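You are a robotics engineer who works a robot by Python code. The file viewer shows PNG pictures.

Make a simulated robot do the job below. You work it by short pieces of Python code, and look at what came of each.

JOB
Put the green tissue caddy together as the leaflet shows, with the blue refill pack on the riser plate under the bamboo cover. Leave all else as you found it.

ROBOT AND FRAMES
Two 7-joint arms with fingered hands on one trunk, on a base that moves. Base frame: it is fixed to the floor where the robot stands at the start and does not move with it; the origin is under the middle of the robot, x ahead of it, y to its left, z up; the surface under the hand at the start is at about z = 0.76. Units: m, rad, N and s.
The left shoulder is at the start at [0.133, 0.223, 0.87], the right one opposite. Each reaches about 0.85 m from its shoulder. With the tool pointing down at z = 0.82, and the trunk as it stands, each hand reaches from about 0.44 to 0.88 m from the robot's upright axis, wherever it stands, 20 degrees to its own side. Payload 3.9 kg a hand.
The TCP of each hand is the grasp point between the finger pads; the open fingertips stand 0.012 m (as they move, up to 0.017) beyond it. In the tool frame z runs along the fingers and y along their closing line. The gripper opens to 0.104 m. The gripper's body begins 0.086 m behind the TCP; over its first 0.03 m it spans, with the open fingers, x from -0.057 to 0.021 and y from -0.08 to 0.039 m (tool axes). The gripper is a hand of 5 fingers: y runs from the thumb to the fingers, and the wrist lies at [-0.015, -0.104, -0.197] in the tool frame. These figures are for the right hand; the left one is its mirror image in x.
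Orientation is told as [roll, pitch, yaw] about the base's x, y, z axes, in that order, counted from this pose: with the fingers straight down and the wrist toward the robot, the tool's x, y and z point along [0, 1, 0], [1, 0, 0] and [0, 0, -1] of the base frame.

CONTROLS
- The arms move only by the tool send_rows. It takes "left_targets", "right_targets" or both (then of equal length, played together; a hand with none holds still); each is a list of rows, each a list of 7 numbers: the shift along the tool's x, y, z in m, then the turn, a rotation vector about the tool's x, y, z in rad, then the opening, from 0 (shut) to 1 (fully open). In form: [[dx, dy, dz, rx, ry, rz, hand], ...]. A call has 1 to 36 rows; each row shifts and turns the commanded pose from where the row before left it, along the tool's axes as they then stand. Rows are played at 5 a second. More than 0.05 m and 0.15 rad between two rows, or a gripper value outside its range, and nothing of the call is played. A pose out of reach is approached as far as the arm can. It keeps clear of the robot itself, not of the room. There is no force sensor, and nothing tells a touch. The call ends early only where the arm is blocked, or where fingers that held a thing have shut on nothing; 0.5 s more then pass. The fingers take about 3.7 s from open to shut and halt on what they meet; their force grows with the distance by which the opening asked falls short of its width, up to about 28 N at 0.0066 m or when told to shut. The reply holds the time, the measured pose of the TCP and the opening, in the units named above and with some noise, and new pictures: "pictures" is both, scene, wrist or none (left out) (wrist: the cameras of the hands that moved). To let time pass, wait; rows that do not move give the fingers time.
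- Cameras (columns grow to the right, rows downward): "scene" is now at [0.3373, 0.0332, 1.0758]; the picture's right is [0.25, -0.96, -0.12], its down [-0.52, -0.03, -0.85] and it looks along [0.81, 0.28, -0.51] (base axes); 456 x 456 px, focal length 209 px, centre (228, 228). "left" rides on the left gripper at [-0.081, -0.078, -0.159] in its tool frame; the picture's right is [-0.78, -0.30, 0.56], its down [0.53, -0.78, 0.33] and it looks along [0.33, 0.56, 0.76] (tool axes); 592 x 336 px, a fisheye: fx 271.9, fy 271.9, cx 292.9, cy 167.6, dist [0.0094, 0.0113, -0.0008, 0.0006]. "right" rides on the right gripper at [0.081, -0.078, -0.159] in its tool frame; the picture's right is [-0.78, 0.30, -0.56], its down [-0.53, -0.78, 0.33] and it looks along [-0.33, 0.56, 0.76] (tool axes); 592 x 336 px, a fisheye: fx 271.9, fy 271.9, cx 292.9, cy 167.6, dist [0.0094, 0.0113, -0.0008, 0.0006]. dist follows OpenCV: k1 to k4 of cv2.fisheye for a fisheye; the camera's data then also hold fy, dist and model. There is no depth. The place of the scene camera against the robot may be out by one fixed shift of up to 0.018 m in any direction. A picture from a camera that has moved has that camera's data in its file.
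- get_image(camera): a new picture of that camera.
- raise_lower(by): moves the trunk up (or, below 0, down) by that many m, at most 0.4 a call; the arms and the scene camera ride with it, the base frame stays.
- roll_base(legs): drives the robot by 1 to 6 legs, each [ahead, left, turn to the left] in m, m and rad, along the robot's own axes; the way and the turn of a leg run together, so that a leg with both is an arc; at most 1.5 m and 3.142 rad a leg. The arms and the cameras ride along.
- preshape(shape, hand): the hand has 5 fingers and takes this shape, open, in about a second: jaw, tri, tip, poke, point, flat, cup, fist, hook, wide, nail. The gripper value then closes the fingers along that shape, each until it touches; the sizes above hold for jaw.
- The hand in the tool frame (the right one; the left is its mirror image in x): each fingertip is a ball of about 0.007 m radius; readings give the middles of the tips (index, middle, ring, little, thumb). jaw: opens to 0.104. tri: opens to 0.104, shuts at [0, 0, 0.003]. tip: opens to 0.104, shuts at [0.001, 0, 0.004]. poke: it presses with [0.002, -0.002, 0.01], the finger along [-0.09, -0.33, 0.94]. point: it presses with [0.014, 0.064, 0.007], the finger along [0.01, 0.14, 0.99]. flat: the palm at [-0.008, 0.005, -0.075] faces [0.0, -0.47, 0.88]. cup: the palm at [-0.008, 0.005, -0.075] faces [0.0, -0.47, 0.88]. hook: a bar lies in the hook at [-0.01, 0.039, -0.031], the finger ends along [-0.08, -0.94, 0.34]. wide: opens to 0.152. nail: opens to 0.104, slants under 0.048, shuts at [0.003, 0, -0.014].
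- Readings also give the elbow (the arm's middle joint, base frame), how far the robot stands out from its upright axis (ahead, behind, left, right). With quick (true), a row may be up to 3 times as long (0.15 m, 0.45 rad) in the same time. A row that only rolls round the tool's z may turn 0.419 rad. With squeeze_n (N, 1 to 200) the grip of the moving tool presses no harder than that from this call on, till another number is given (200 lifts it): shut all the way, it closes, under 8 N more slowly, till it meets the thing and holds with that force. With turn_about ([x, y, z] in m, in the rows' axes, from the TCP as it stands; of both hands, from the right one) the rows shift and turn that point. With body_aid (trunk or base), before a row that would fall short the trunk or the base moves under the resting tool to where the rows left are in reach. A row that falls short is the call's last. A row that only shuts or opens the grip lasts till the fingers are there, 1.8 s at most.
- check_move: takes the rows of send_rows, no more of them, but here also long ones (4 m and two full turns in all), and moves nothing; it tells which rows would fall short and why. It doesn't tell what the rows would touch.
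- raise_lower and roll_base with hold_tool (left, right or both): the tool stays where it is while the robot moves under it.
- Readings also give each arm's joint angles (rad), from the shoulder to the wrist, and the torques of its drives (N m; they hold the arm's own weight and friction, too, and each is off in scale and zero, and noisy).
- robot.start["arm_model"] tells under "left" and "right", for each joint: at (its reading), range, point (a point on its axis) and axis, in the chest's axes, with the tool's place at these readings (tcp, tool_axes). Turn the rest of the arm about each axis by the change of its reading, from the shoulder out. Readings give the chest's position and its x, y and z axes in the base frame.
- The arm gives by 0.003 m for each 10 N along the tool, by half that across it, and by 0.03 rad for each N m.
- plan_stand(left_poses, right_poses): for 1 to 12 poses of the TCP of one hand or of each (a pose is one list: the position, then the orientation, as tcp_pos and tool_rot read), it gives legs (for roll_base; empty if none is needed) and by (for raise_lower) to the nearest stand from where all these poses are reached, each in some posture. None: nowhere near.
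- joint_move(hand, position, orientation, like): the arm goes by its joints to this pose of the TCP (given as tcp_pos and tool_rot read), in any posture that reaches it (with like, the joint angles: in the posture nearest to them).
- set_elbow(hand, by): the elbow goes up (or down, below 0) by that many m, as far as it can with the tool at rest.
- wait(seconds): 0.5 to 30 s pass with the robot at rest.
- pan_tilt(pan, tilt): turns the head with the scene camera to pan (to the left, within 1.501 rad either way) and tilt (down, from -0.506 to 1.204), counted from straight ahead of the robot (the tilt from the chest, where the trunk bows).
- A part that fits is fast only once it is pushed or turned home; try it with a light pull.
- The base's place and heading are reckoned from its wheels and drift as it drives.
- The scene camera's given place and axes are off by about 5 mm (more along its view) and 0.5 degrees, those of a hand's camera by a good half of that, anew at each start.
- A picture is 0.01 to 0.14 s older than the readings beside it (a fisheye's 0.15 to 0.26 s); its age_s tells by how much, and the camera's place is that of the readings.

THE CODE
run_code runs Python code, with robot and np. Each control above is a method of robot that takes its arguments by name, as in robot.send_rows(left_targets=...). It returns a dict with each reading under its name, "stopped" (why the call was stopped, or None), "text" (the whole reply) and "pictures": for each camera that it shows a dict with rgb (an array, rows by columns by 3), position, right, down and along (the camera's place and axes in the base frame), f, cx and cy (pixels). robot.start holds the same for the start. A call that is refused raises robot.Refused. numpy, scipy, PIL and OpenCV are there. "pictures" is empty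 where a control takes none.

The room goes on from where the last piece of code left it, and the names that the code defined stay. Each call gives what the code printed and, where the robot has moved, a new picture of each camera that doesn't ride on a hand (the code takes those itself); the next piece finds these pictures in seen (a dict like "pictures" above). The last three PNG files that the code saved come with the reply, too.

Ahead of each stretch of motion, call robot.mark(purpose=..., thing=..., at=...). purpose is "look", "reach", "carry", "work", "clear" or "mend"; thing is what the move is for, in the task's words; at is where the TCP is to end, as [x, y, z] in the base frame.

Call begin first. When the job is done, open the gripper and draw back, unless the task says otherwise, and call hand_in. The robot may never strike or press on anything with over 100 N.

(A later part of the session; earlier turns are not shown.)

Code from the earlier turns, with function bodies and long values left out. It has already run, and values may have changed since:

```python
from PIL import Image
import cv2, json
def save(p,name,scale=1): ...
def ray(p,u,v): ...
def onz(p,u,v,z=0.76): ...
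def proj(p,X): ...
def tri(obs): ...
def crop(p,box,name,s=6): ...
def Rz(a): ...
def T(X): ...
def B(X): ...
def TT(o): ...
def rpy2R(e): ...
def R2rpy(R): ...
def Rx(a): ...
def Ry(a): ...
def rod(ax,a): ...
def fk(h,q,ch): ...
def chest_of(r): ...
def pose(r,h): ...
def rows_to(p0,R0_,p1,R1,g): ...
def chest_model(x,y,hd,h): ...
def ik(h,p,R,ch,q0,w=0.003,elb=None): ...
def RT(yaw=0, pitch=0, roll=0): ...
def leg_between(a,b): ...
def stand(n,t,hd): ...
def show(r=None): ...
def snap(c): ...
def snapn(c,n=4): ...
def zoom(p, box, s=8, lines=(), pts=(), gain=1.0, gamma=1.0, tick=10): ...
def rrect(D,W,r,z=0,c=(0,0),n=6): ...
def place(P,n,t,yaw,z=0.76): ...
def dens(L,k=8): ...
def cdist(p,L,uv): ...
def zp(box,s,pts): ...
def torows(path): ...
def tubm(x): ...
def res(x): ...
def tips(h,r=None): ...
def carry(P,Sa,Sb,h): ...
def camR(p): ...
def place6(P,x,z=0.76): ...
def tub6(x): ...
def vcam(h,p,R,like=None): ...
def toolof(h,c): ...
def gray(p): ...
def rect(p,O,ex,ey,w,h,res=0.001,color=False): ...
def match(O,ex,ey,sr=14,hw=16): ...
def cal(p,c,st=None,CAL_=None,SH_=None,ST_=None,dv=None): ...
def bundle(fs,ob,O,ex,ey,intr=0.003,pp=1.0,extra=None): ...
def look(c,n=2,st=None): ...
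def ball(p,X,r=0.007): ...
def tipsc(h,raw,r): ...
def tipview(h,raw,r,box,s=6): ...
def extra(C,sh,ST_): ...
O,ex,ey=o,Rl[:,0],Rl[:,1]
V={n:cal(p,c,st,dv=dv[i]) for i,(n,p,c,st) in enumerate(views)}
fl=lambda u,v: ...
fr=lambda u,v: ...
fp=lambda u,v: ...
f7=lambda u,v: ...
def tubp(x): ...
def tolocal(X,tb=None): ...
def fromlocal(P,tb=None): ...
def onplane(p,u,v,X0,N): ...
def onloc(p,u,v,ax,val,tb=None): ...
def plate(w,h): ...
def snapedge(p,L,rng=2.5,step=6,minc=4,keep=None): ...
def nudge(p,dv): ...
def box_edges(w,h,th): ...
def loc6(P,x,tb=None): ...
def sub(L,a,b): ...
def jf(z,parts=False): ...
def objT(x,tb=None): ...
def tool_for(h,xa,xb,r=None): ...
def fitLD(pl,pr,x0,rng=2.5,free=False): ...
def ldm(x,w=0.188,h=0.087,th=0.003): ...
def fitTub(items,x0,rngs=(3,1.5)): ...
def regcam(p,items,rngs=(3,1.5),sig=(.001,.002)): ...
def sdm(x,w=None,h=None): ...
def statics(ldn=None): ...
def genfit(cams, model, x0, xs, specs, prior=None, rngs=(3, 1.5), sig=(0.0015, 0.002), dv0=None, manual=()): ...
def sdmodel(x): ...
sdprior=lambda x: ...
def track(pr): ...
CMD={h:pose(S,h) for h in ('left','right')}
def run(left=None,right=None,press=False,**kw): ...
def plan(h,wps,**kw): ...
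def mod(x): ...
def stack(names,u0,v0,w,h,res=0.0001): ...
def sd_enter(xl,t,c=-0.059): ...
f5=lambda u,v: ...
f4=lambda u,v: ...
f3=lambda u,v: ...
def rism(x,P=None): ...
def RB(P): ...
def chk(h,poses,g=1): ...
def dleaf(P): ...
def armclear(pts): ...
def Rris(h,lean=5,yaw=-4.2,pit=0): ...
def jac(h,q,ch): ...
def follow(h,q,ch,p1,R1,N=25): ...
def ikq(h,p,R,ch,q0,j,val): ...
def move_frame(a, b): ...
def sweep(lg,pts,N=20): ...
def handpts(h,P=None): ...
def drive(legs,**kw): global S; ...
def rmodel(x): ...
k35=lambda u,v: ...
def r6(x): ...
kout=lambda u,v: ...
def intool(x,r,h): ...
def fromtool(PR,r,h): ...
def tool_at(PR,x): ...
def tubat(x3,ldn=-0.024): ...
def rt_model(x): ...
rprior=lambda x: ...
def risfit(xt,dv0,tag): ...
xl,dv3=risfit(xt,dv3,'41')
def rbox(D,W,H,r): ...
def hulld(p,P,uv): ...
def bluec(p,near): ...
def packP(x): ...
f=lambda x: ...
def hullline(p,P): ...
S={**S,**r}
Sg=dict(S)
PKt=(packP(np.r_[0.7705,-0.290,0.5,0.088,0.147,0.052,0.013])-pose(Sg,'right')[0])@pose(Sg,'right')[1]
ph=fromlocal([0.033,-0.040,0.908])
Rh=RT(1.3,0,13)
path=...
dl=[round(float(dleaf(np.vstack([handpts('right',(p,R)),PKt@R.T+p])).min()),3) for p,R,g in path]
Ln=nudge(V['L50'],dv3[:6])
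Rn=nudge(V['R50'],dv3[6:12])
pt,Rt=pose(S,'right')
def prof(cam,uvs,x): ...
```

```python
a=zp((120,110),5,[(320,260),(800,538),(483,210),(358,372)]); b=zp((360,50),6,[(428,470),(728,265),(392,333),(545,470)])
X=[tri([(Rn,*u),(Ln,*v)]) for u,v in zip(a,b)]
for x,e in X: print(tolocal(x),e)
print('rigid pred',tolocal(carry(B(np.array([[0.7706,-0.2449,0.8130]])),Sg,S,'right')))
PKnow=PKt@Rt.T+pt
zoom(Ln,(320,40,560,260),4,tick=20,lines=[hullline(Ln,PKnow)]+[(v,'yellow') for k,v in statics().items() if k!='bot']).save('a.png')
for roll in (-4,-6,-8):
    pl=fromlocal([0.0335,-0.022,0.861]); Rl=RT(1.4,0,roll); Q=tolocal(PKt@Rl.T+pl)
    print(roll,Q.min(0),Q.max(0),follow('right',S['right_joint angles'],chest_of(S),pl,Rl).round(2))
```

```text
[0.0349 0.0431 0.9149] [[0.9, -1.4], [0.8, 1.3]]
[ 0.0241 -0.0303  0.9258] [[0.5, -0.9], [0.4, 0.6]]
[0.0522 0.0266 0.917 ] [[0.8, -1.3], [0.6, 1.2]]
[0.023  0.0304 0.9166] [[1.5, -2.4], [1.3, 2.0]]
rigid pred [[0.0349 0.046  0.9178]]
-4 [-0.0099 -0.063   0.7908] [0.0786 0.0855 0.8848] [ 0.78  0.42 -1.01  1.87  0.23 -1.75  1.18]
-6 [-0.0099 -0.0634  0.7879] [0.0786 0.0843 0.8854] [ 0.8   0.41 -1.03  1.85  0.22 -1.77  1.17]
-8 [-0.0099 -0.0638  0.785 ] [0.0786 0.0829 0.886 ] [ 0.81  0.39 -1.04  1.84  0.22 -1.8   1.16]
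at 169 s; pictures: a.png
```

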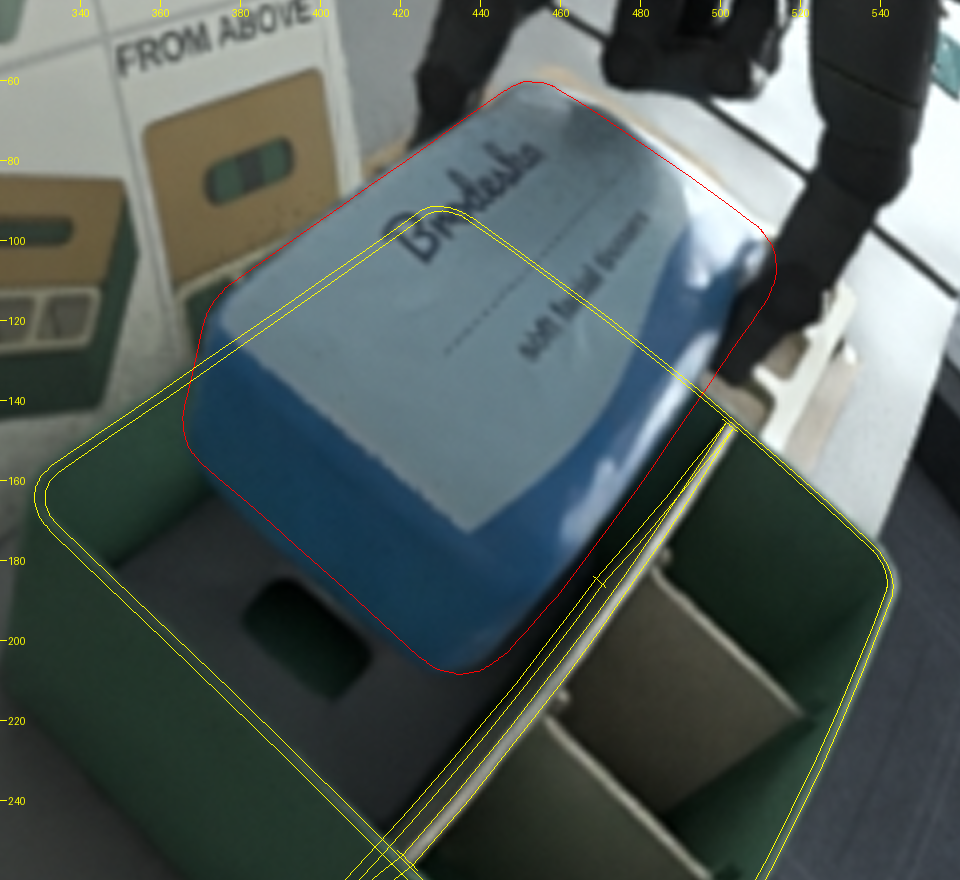

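```python
pl=fromlocal([0.0332,-0.023,0.859]); Rl=RT(1.4,0,-6.5)
path=plan('right',[(fromlocal([0.0332,-0.031,0.888]),RT(1.4,0,0),None,0.012,3),(pl,Rl,None,0.008)],sm=2)
print([ (tolocal(PKt@R.T+p)[:,1].max().round(3)) for p,R,g in path])
run(right=path)
V['L51']=look('left',2); V['R51']=look('right',1)
Ln=nudge(V['L51'],dv3[:6])
zoom(Ln,(310,40,570,320),3.5,tick=20,gamma=0.7,pts=list(tips('right')),lines=[(v,'yellow') for k,v in statics().items() if k=='top']).save('a.png')
zoom(V['R51'],(0,0,592,336),2,tick=50,gamma=0.8).save('b.png')
print(tolocal(tips('right')))
```

```text
[np.float64(0.073), np.float64(0.074), np.float64(0.075), np.float64(0.077), np.float64(0.078), np.float64(0.08), np.float64(0.081), np.float64(0.082), np.float64(0.083), np.float64(0.083)]
t 171.6 stopped None
left tcp(T) [0.546  0.1261 0.8728] rpy(T) [-34.84   0.06 -19.86] w 0.0833 q [1.038, 0.541, -1.129, 1.239, 1.717, -0.901, -0.04] elb [0.1949 0.3607 1.05  ]
right tcp(T) [ 0.5282 -0.0564  0.8588] rpy(T) [-6.13  0.17  1.28] w 0.0702 q [0.787, 0.414, -1.019, 1.861, 0.22, -1.777, 1.164] elb [ 0.355  -0.339   0.9788]
base [ 0.037  -0.0774] 15.43 trunk [-0.31, 0.082] out [0.623, 0.361, 0.455, 0.411]
right meas-cmd mm [ 1.1 -1.2 -0.2] deg [ 0.37  0.18 -0.12]
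[[ 0.0786 -0.016   0.8545]
 [ 0.0777 -0.0327  0.8556]
 [ 0.0303 -0.044   0.927 ]
 [ 0.0282 -0.0531  0.9338]
 [-0.0076 -0.0245  0.8564]]
at 172 s; pictures: scene, a.png, b.png
```

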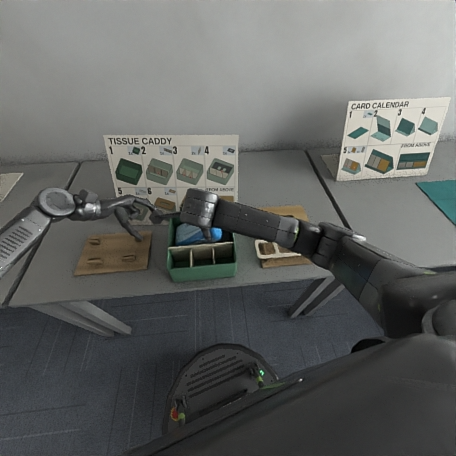

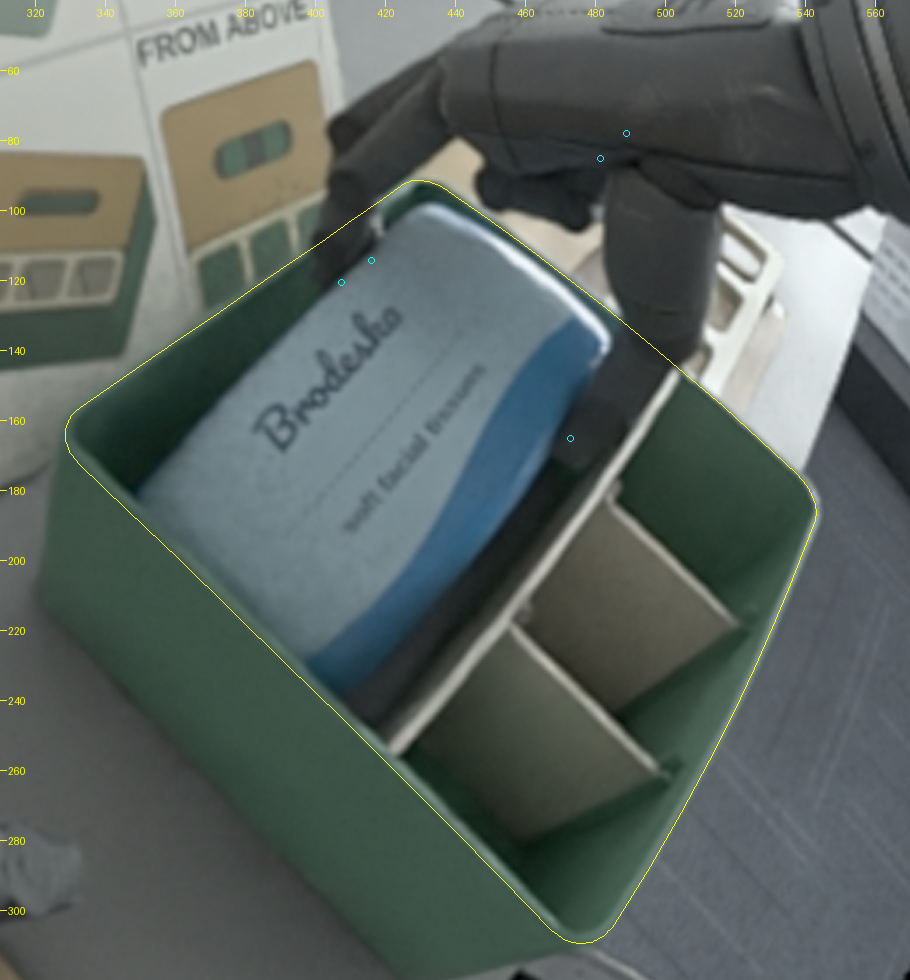

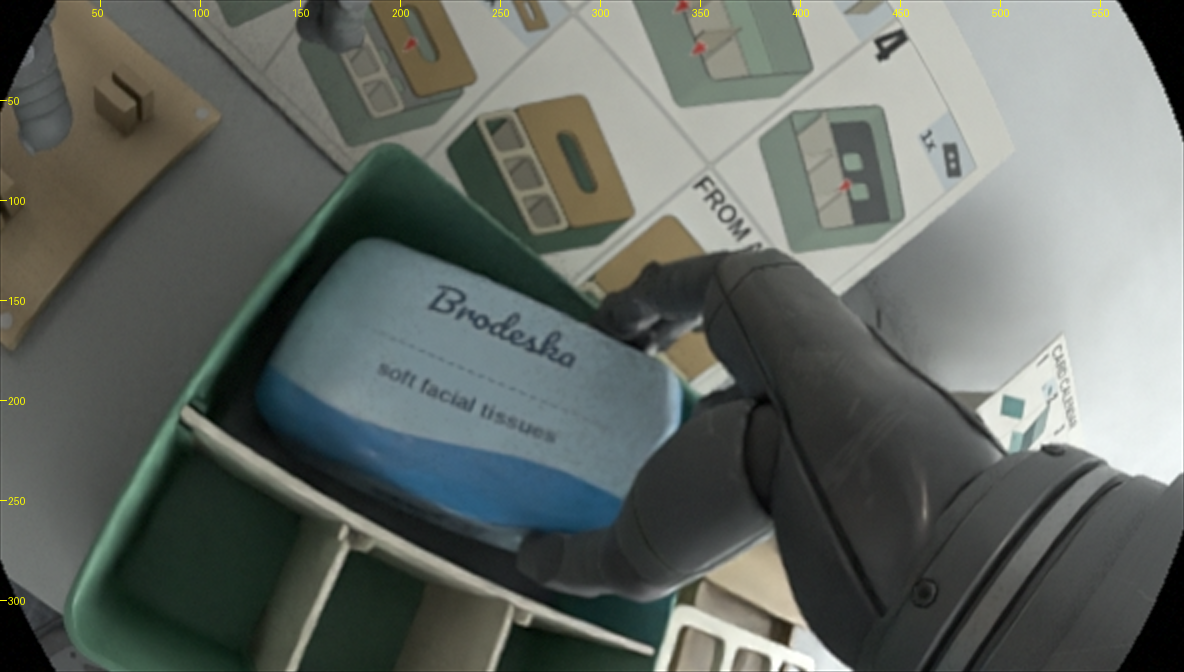

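```python
robot.mark(purpose='clear',thing='blue refill pack',at=[float(v) for v in pl+[0,0,0.05]])
pc,Rc=CMD['right']
gs=[0.68,0.715,0.75,0.78,0.81,0.84]
path=[(pc,Rc,0.6)]+[(pc+B([-0.0008,0,0.003])*(i+1)/len(gs),Rc,g) for i,g in enumerate(gs)]
run(right=path)
V['L52']=look('left',2); V['R52']=look('right',2)
Ln=nudge(V['L52'],dv3[:6])
zoom(Ln,(310,40,570,320),3.5,tick=20,gamma=0.7,pts=list(tips('right')),lines=[(v,'yellow') for k,v in statics().items() if k=='top']).save('a.png')
zoom(V['R52'],(0,0,592,336),2,tick=50,gamma=0.8).save('b.png')
print(tolocal(tips('right')))
```

```text
t 173.3 stopped None
left tcp(T) [0.546  0.1261 0.8728] rpy(T) [-34.84   0.06 -19.86] w 0.0833 q [1.038, 0.541, -1.129, 1.239, 1.717, -0.901, -0.04] elb [0.1949 0.3607 1.05  ]
right tcp(T) [ 0.5277 -0.0548  0.8623] rpy(T) [-6.7   0.29  1.11] w 0.0866 q [0.794, 0.408, -1.021, 1.862, 0.222, -1.794, 1.159] elb [ 0.3586 -0.336   0.9791]
base [ 0.037  -0.0774] 15.43 trunk [-0.31, 0.082] out [0.623, 0.361, 0.455, 0.41]
right meas-cmd mm [1.  0.9 0.4] deg [-0.34  0.22 -0.25]
[[ 0.0845 -0.0145  0.8571]
 [ 0.0851 -0.0316  0.8589]
 [ 0.0274 -0.041   0.9205]
 [ 0.0256 -0.0511  0.9286]
 [-0.0158 -0.023   0.8601]]
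at 173 s; pictures: scene, a.png, b.png
```

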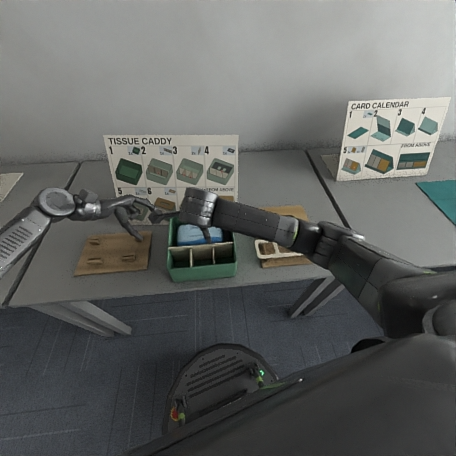

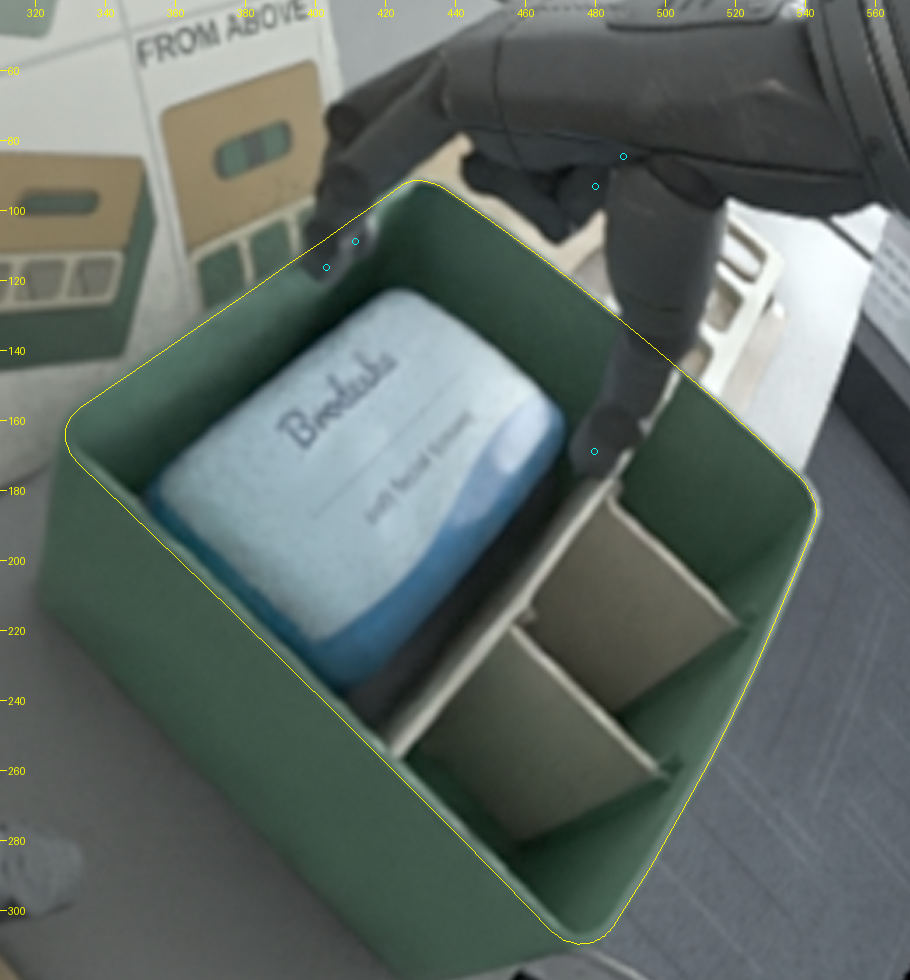

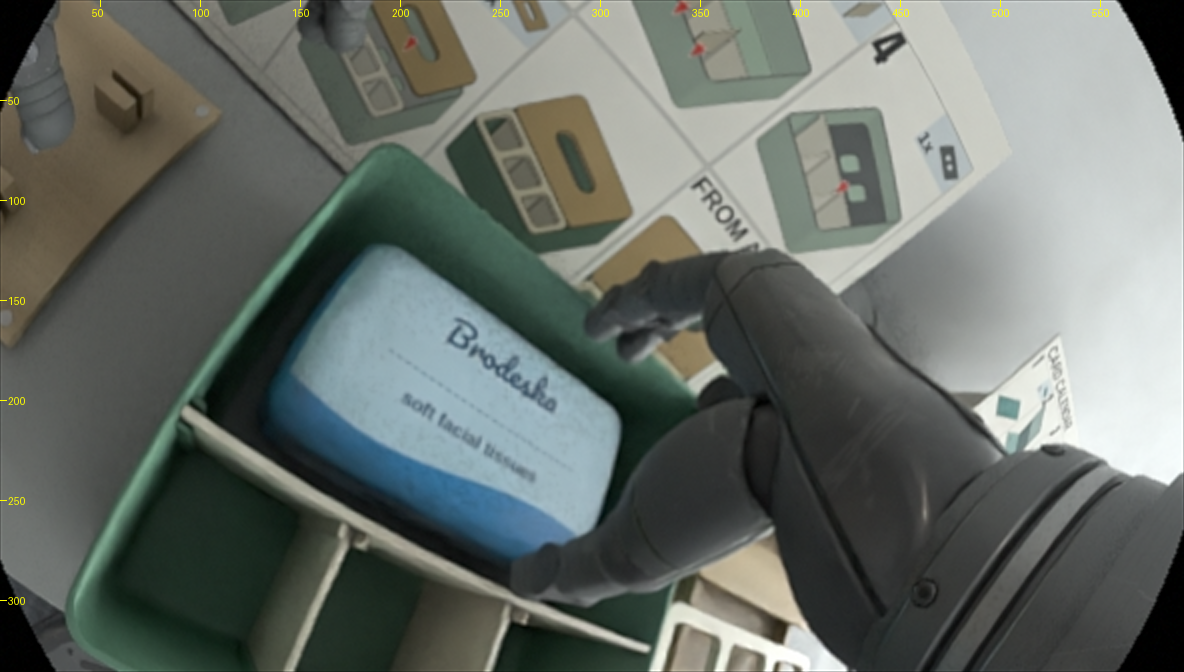

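```python
Rn=nudge(V['R52'],dv3[6:12])
for u,v in zip(zp((0,0),2,[(390,350),(572,468)]),zp((310,40),3.5,[(308,521),(468,376)])):
    x,e=tri([(Rn,*u),(Ln,*v)]); print(tolocal(x),e)
c0=B([0.47,-0.32,0.79]); c1=B([0.60,-0.32,0.795])
for k,p in V.items():
    o=[]
    for c in (c0,c1):
        uv=proj(p,c)[0]; d=c-p['position']; H,W=p['rgb'].shape[:2]
        o.append((uv.round(0).tolist(),round(np.linalg.norm(d),2),round(np.degrees(np.arcsin(-d[2]/np.linalg.norm(d))))) if (0<uv[0]<W and 0<uv[1]<H) else None)
    if any(o): print(k,T(p['position']).round(2),o)
```

```text
[0.0362 0.0432 0.8269] [[-0.1, 0.1], [-0.0, -0.1]]
[ 0.0337 -0.0449  0.8328] [[-1.6, 0.9], [-0.2, -1.3]]
P0 [ 0.33 -0.1   1.07] [([405.0, 326.0], np.float64(0.38), 47), ([344.0, 260.0], np.float64(0.44), 38)]
P3 [0.11 0.03 1.41] [([422.0, 391.0], np.float64(0.79), 51), ([405.0, 339.0], np.float64(0.86), 46)]
L0 [0.39 0.09 1.17] [([536.0, 31.0], np.float64(0.56), 42), ([472.0, 8.0], np.float64(0.59), 39)]
R0 [ 0.48 -0.12  1.17] [([265.0, 283.0], np.float64(0.43), 62), ([267.0, 202.0], np.float64(0.44), 58)]
L3 [0.39 0.09 1.45] [([520.0, 112.0], np.float64(0.78), 58), ([477.0, 89.0], np.float64(0.8), 55)]
R3 [ 0.48 -0.12  1.45] [([210.0, 279.0], np.float64(0.69), 73), ([213.0, 227.0], np.float64(0.69), 70)]
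P11 [0.01 0.01 1.38] [([329.0, 239.0], np.float64(0.81), 46), ([321.0, 211.0], np.float64(0.89), 41)]
L8 [ 0.28 -0.13  0.96] [([533.0, 3.0], np.float64(0.32), 32), None]
L10 [ 0.36 -0.08  1.09] [([565.0, 87.0], np.float64(0.4), 49), ([497.0, 29.0], np.float64(0.45), 41)]
R10 [0.4  0.08 1.45] [([280.0, 308.0], np.float64(0.78), 58), ([295.0, 266.0], np.float64(0.8), 55)]
R11 [ 0.48 -0.25  1.05] [None, ([421.0, 276.0], np.float64(0.29), 61)]
P2 [ 0.29 -0.17  1.05] [([181.0, 249.0], np.float64(0.35), 47), ([139.0, 205.0], np.float64(0.43), 36)]
R12 [ 0.48 -0.25  1.05] [None, ([420.0, 276.0], np.float64(0.29), 61)]
L13 [ 0.39 -0.12  1.1 ] [([559.0, 111.0], np.float64(0.38), 55), ([490.0, 43.0], np.float64(0.42), 46)]
R13 [ 0.48 -0.25  1.05] [None, ([421.0, 276.0], np.float64(0.29), 61)]
L14 [ 0.37 -0.1   1.08] [([540.0, 95.0], np.float64(0.38), 50), ([465.0, 43.0], np.float64(0.43), 42)]
R14 [ 0.48 -0.25  1.05] [None, ([421.0, 276.0], np.float64(0.29), 61)]
L15 [ 0.37 -0.09  1.05] [([543.0, 84.0], np.float64(0.36), 47), ([464.0, 33.0], np.float64(0.41), 39)]
R15 [ 0.48 -0.25  1.05] [None, ([421.0, 276.0], np.float64(0.29), 61)]
L16 [ 0.36 -0.07  1.09] [([517.0, 133.0], np.float64(0.41), 47), ([451.0, 84.0], np.float64(0.45), 40)]
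R16 [ 0.48 -0.25  1.05] [None, ([421.0, 276.0], np.float64(0.29), 61)]
L17 [ 0.37 -0.07  1.08] [([523.0, 134.0], np.float64(0.4), 47), ([457.0, 80.0], np.float64(0.45), 40)]
R17 [ 0.48 -0.25  1.05] [None, ([421.0, 276.0], np.float64(0.29), 61)]
L18 [ 0.37 -0.07  1.06] [([530.0, 126.0], np.float64(0.38), 45), ([460.0, 70.0], np.float64(0.43), 38)]
R18 [ 0.48 -0.25  1.05] [None, ([421.0, 276.0], np.float64(0.29), 61)]
L19 [ 0.37 -0.07  1.  ] [([540.0, 87.0], np.float64(0.34), 38), ([459.0, 34.0], np.float64(0.4), 31)]
R19 [ 0.48 -0.25  1.05] [None, ([419.0, 277.0], np.float64(0.29), 62)]
L20 [ 0.4  -0.08  1.07] [([587.0, 89.0], np.float64(0.37), 49), ([510.0, 20.0], np.float64(0.41), 42)]
R20 [ 0.48 -0.25  1.05] [None, ([420.0, 276.0], np.float64(0.29), 62)]
L23 [0.35 0.01 1.09] [([279.0, 114.0], np.float64(0.46), 41), ([223.0, 155.0], np.float64(0.5), 36)]
R23 [ 0.48 -0.25  1.05] [None, ([419.0, 276.0], np.float64(0.29), 62)]
L24 [0.34 0.02 1.06] [([274.0, 112.0], np.float64(0.45), 37), ([219.0, 155.0], np.float64(0.5), 32)]
R24 [ 0.48 -0.25  1.05] [None, ([419.0, 276.0], np.float64(0.29), 62)]
L25 [0.35 0.02 1.05] [([266.0, 116.0], np.float64(0.45), 36), ([212.0, 162.0], np.float64(0.5), 31)]
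R25 [ 0.48 -0.25  1.05] [None, ([419.0, 276.0], np.float64(0.29), 62)]
L26 [0.35 0.02 0.98] [([234.0, 94.0], np.float64(0.41), 28), ([178.0, 147.0], np.float64(0.46), 24)]
R26 [ 0.48 -0.25  1.05] [None, ([420.0, 275.0], np.float64(0.29), 61)]
L27 [0.34 0.02 1.08] [([321.0, 55.0], np.float64(0.46), 38), ([258.0, 83.0], np.float64(0.51), 33)]
R27 [ 0.48 -0.25  1.05] [None, ([420.0, 276.0], np.float64(0.29), 62)]
L29 [0.35 0.07 1.09] [([269.0, 95.0], np.float64(0.51), 36), ([218.0, 135.0], np.float64(0.55), 32)]
R29 [ 0.48 -0.25  1.05] [None, ([420.0, 276.0], np.float64(0.29), 62)]
L30 [0.35 0.09 1.07] [([267.0, 101.0], np.float64(0.51), 33), ([217.0, 141.0], np.float64(0.55), 29)]
R30 [ 0.48 -0.25  1.05] [None, ([420.0, 276.0], np.float64(0.29), 62)]
L31 [0.35 0.09 1.05] [([262.0, 98.0], np.float64(0.5), 32), ([212.0, 139.0], np.float64(0.54), 28)]
R31 [ 0.48 -0.25  1.05] [None, ([420.0, 276.0], np.float64(0.29), 62)]
L32 [0.35 0.09 0.98] [([237.0, 77.0], np.float64(0.47), 24), ([185.0, 123.0], np.float64(0.51), 21)]
R32 [ 0.48 -0.25  1.05] [None, ([420.0, 276.0], np.float64(0.29), 61)]
L33 [0.36 0.08 1.09] [([276.0, 82.0], np.float64(0.52), 36), ([225.0, 120.0], np.float64(0.56), 32)]
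R33 [ 0.48 -0.25  1.05] [None, ([420.0, 276.0], np.float64(0.29), 62)]
P34 [ 0.32 -0.08  1.39] [([342.0, 394.0], np.float64(0.66), 65), ([337.0, 334.0], np.float64(0.69), 58)]
L40 [0.48 0.17 1.05] [([517.0, 121.0], np.float64(0.56), 28), ([464.0, 78.0], np.float64(0.57), 27)]
L41 [0.48 0.17 1.05] [([517.0, 121.0], np.float64(0.56), 28), ([464.0, 78.0], np.float64(0.57), 27)]
L42 [0.48 0.17 1.05] [([517.0, 121.0], np.float64(0.56), 28), ([464.0, 78.0], np.float64(0.57), 27)]
L43 [0.48 0.17 1.05] [([517.0, 121.0], np.float64(0.56), 28), ([464.0, 78.0], np.float64(0.57), 27)]
L44 [0.48 0.17 1.05] [([517.0, 121.0], np.float64(0.56), 28), ([464.0, 78.0], np.float64(0.57), 27)]
L45 [0.48 0.17 1.05] [([517.0, 121.0], np.float64(0.56), 28), ([464.0, 78.0], np.float64(0.57), 27)]
P45 [ 0.14 -0.08  1.37] [([291.0, 249.0], np.float64(0.71), 55), ([282.0, 217.0], np.float64(0.78), 48)]
P46 [ 0.14 -0.08  1.37] [([291.0, 249.0], np.float64(0.71), 55), ([282.0, 217.0], np.float64(0.78), 48)]
R49 [ 0.58 -0.3   1.1 ] [None, ([225.0, 297.0], np.float64(0.3), 86)]
R50 [ 0.45 -0.03  1.08] [None, ([424.0, 267.0], np.float64(0.44), 41)]
L50 [0.48 0.17 1.05] [([517.0, 121.0], np.float64(0.56), 28), ([464.0, 78.0], np.float64(0.57), 27)]
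L51 [0.48 0.17 1.05] [([517.0, 121.0], np.float64(0.56), 28), ([464.0, 78.0], np.float64(0.57), 27)]
R51 [0.45 0.04 1.01] [None, ([399.0, 268.0], np.float64(0.45), 29)]
L52 [0.48 0.17 1.05] [([517.0, 121.0], np.float64(0.56), 28), ([464.0, 78.0], np.float64(0.57), 27)]
R52 [0.45 0.04 1.01] [None, ([396.0, 268.0], np.float64(0.45), 29)]
at 173 s; pictures: none, as the robot has not moved
```

```python
zoom(V['R0'],(180,140,360,336),6,tick=10).save('a.png')
zoom(V['L26'],(120,40,300,210),6,tick=10,gamma=0.8).save('b.png')
zoom(V['P2'],(60,150,260,310),5.5,tick=10,gamma=0.8).save('c.png')
```

```text
at 173 s; pictures: a.png, b.png, c.png
```

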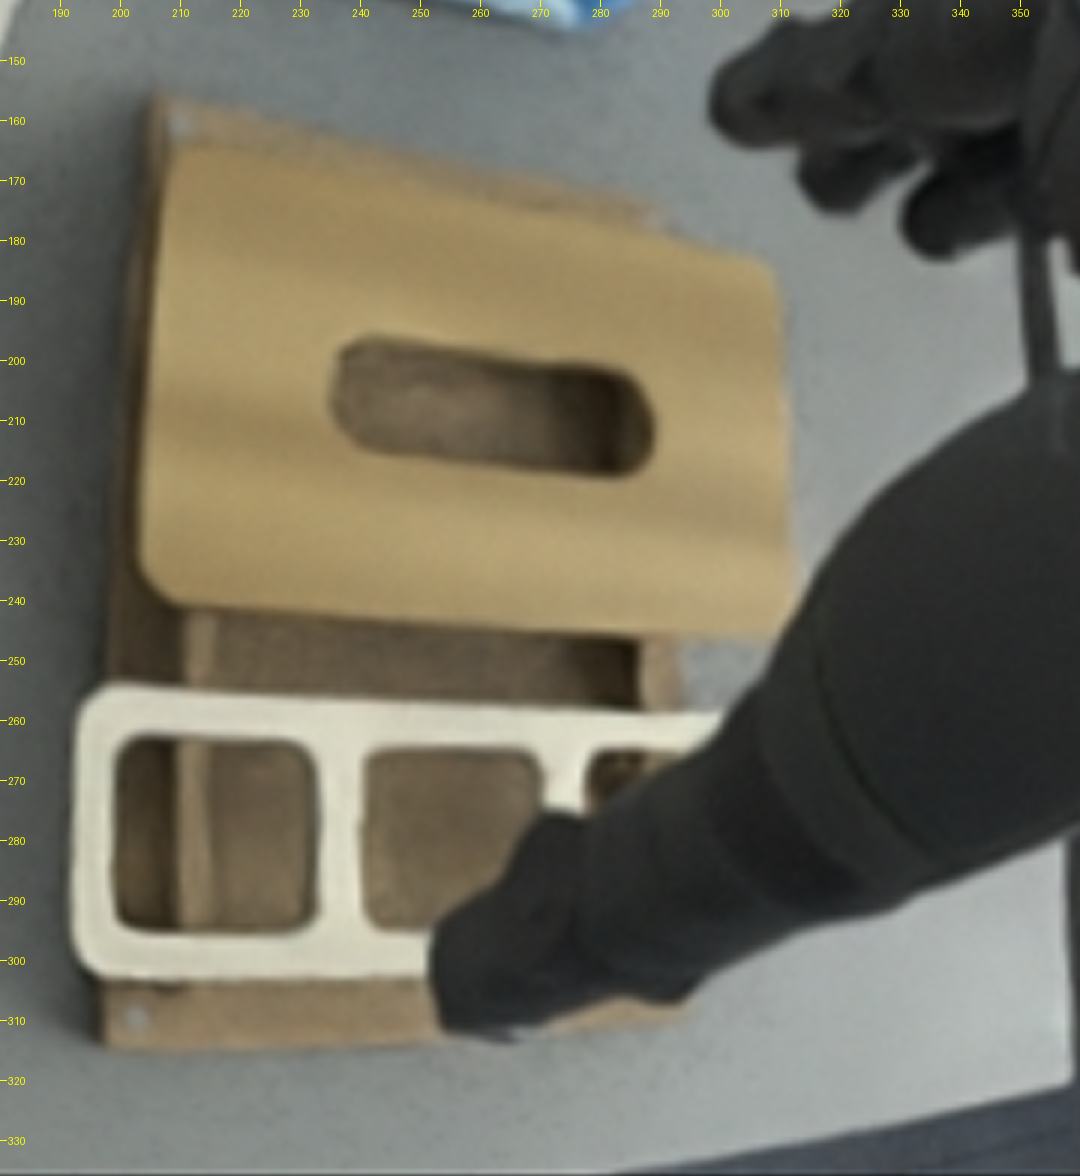

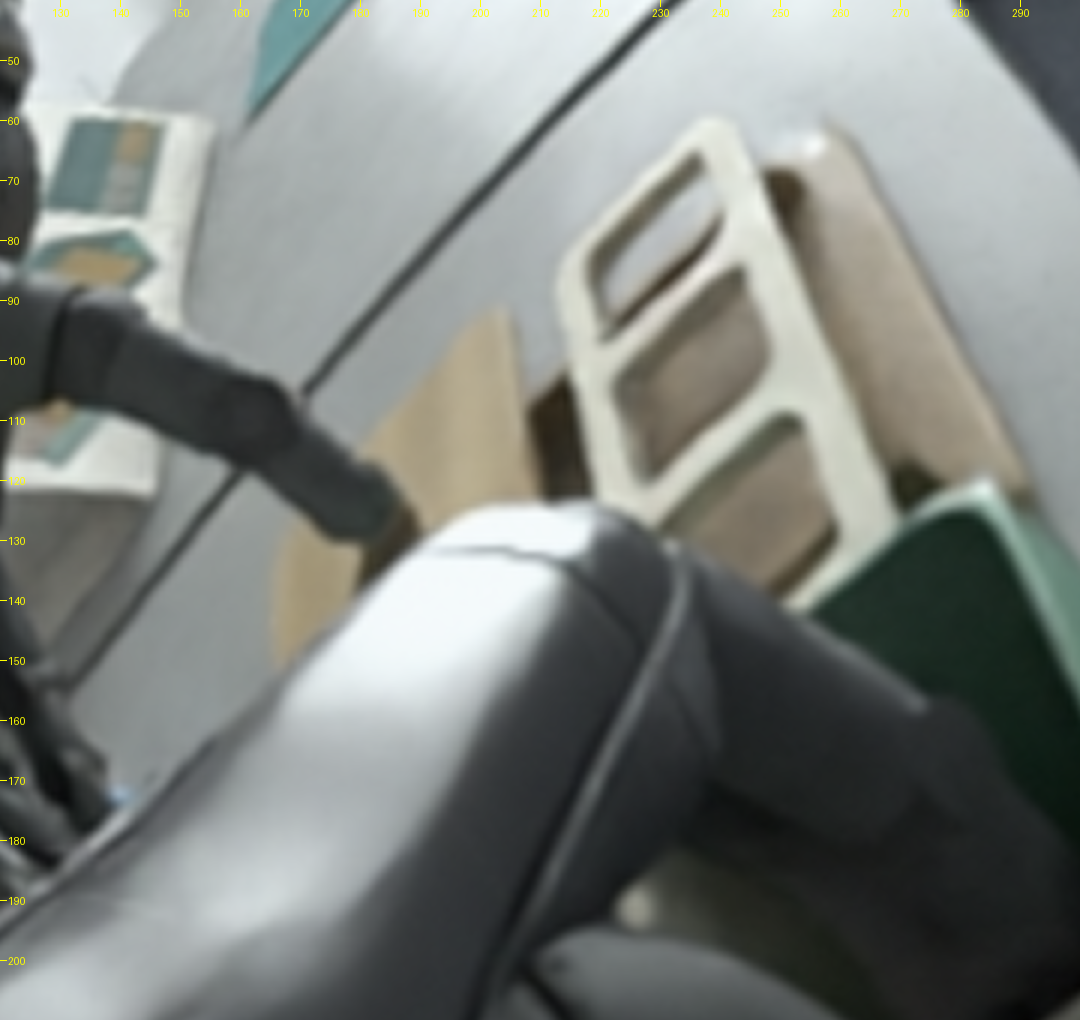

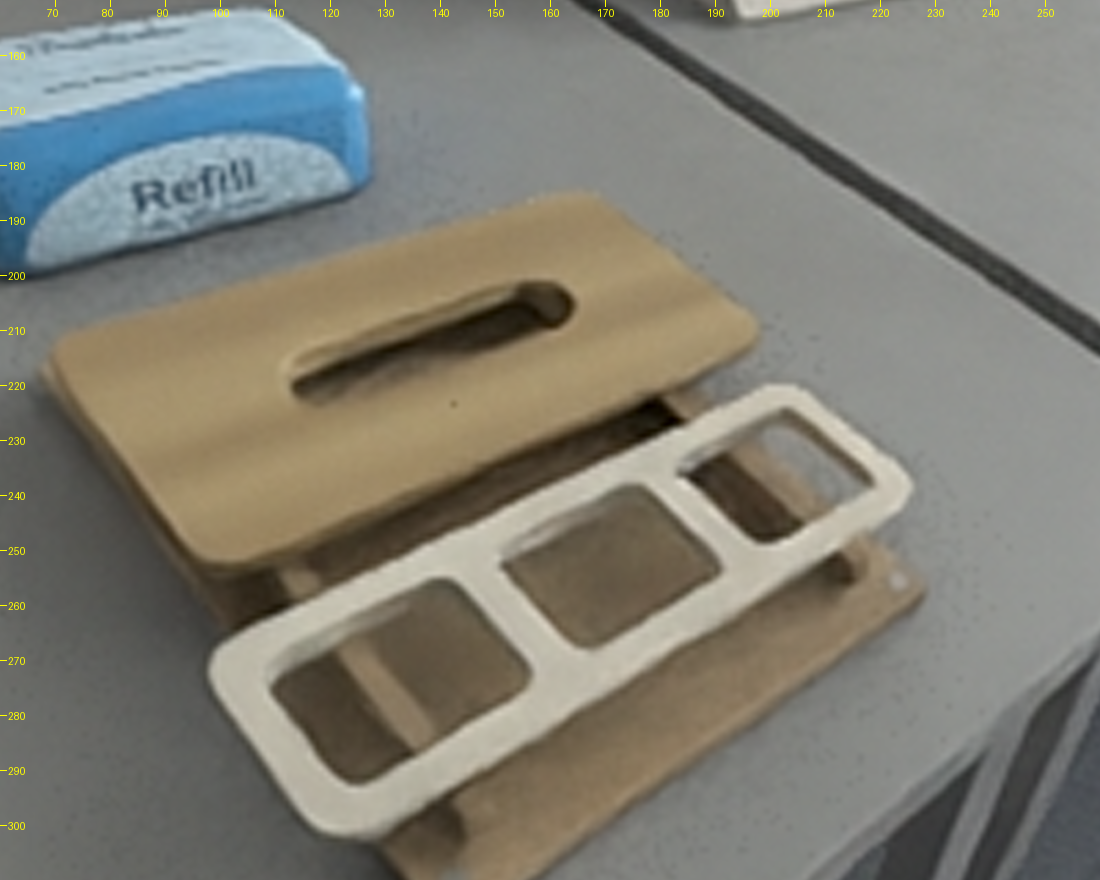

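```python
def rect_leaf(p,u0,u1,v0,v1,s=4000):
    U,Vv=np.meshgrid(np.arange(u0,u1,1/s),np.arange(v0,v1,1/s))
    X=O+U.reshape(-1,1)*ex+Vv.reshape(-1,1)*ey; uv=proj(p,X).astype(np.float32)-.5
    return cv2.remap(p['img'].astype(np.float32),uv[:,0].reshape(U.shape),uv[:,1].reshape(U.shape),cv2.INTER_CUBIC)
print(T(O),T(ex),T(ey))
best=[]
for k,p in V.items():
    X=O+0.1*ex+(0.075 if ey[2]>0 else 0.23)*ey; uv=proj(p,X)[0]; H,W=p['rgb'].shape[:2]
    if 0<uv[0]<W and 0<uv[1]<H: best.append((round(np.linalg.norm(X-p['position'])/p['f']*1000,2),k,uv.round(0).tolist()))
print(sorted(best)[:30])
ims=[]
for k in ['L10','L14','L16','L19','L23','L29','L32','L50']:
    uv=proj(V[k],B([0.52,-0.32,0.79]))[0]; ims.append(zoom(V[k],(uv[0]-90,uv[1]-80,uv[0]+90,uv[1]+80),2.6,tick=50))
W=Image.new('RGB',(470*3,420*3))
for i,im in enumerate(ims): W.paste(im,(470*(i%3),420*(i//3)))
W.save('a.png')
```

```text
[0.786  0.2412 1.0269] [-0.0895 -0.996   0.0003] [-0.4977  0.0444 -0.8662]
[(np.float64(0.9), 'L12', [360.0, 63.0]), (np.float64(1.06), 'L11', [390.0, 95.0]), (np.float64(1.06), 'L40', [207.0, 169.0]), (np.float64(1.06), 'L41', [207.0, 169.0]), (np.float64(1.06), 'L42', [207.0, 169.0]), (np.float64(1.06), 'L43', [207.0, 169.0]), (np.float64(1.06), 'L44', [207.0, 169.0]), (np.float64(1.06), 'L45', [206.0, 169.0]), (np.float64(1.06), 'L50', [207.0, 169.0]), (np.float64(1.06), 'L51', [207.0, 169.0]), (np.float64(1.06), 'L52', [207.0, 169.0]), (np.float64(1.1), 'L22', [286.0, 52.0]), (np.float64(1.2), 'L21', [305.0, 74.0]), (np.float64(1.35), 'R43', [435.0, 143.0]), (np.float64(1.39), 'R50', [150.0, 64.0]), (np.float64(1.41), 'R42', [406.0, 155.0]), (np.float64(1.45), 'R41', [385.0, 158.0]), (np.float64(1.5), 'L19', [136.0, 172.0]), (np.float64(1.51), 'R40', [366.0, 155.0]), (np.float64(1.57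), 'L20', [212.0, 169.0]), (np.float64(1.6), 'L18', [165.0, 193.0]), (np.float64(1.61), 'L0', [290.0, 185.0]), (np.float64(1.62), 'R44', [333.0, 106.0]), (np.float64(1.62), 'R45', [334.0, 107.0]), (np.float64(1.64), 'L15', [188.0, 201.0]), (np.float64(1.64), 'L17', [173.0, 202.0]), (np.float64(1.67), 'L16', [178.0, 213.0]), (np.float64(1.7), 'L14', [201.0, 205.0]), (np.float64(1.71), 'L13', [210.0, 182.0]), (np.float64(1.72), 'L10', [227.0, 163.0])]
at 173 s; pictures: a.png
```

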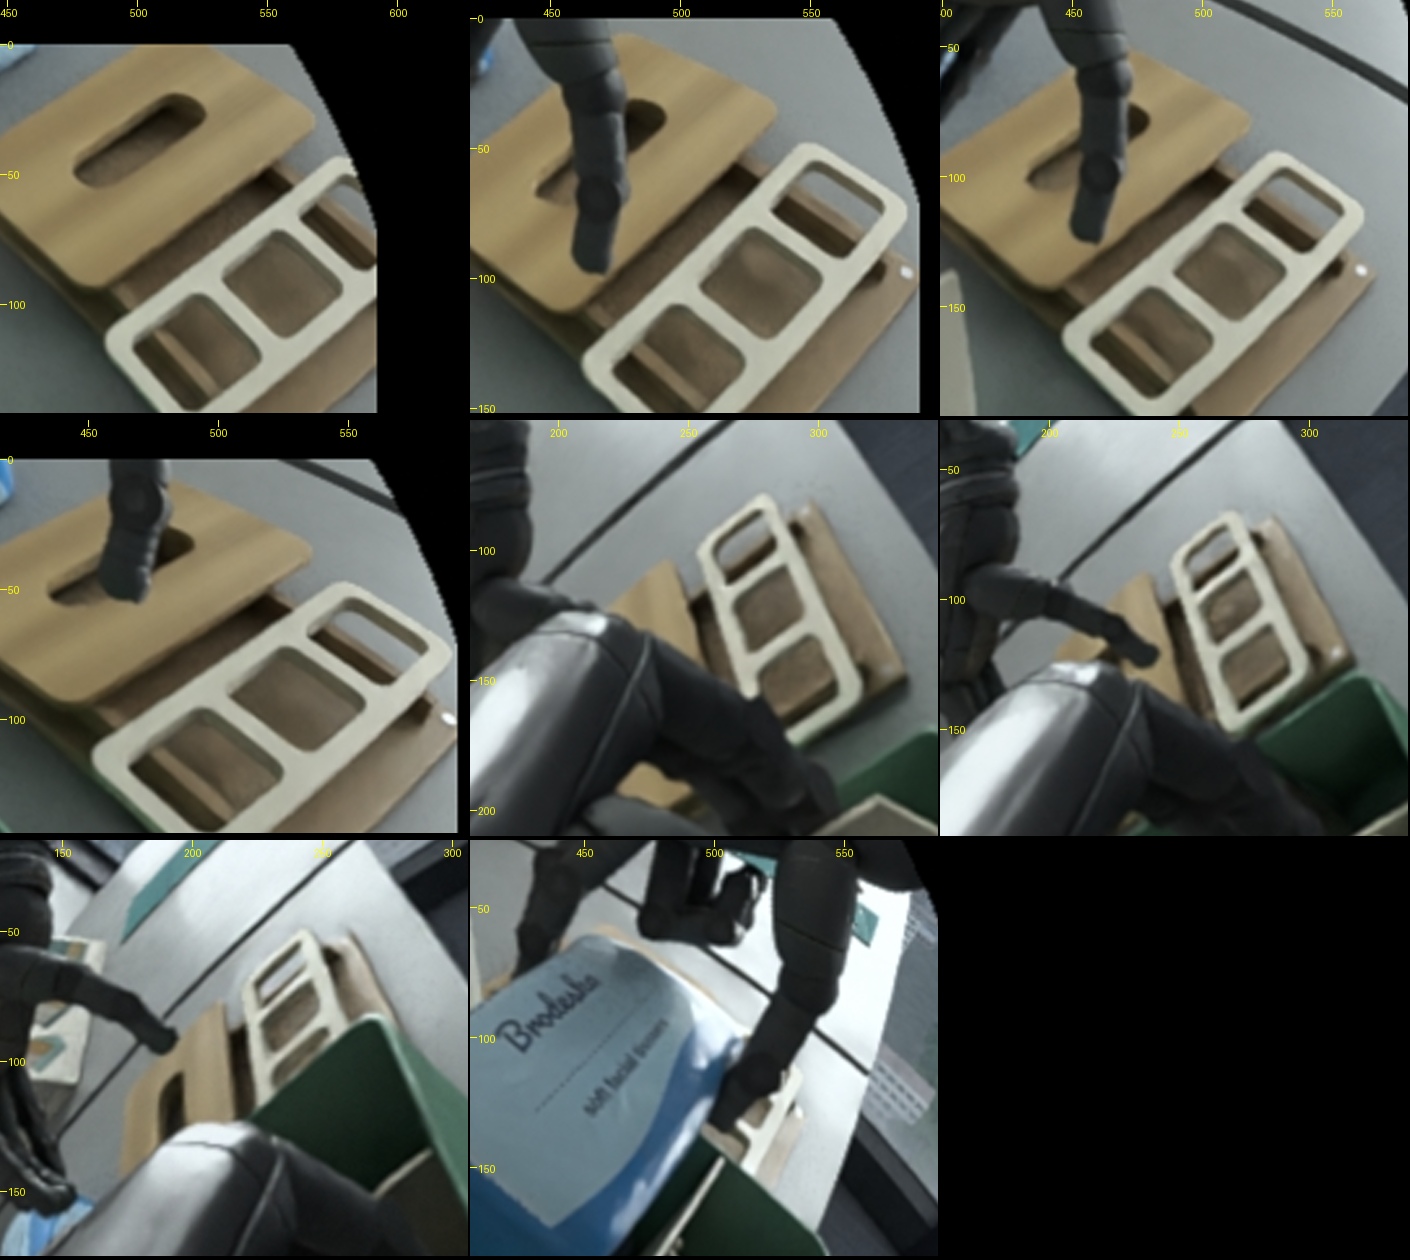

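```python
ims=[rect_leaf(V[k],0.0,0.425,0.165,0.305,3000) for k in ('L12','L19','R50')]
Image.fromarray(np.clip(np.vstack(ims),0,255).astype(np.uint8)).save('a.png')
zoom(V['L19'],(440,20,592,150),8,tick=10,gamma=0.9).save('b.png')
zoom(V['R52'],(140,0,330,140),6,tick=10).save('c.png')
```

```text
at 173 s; pictures: a.png, b.png, c.png
```

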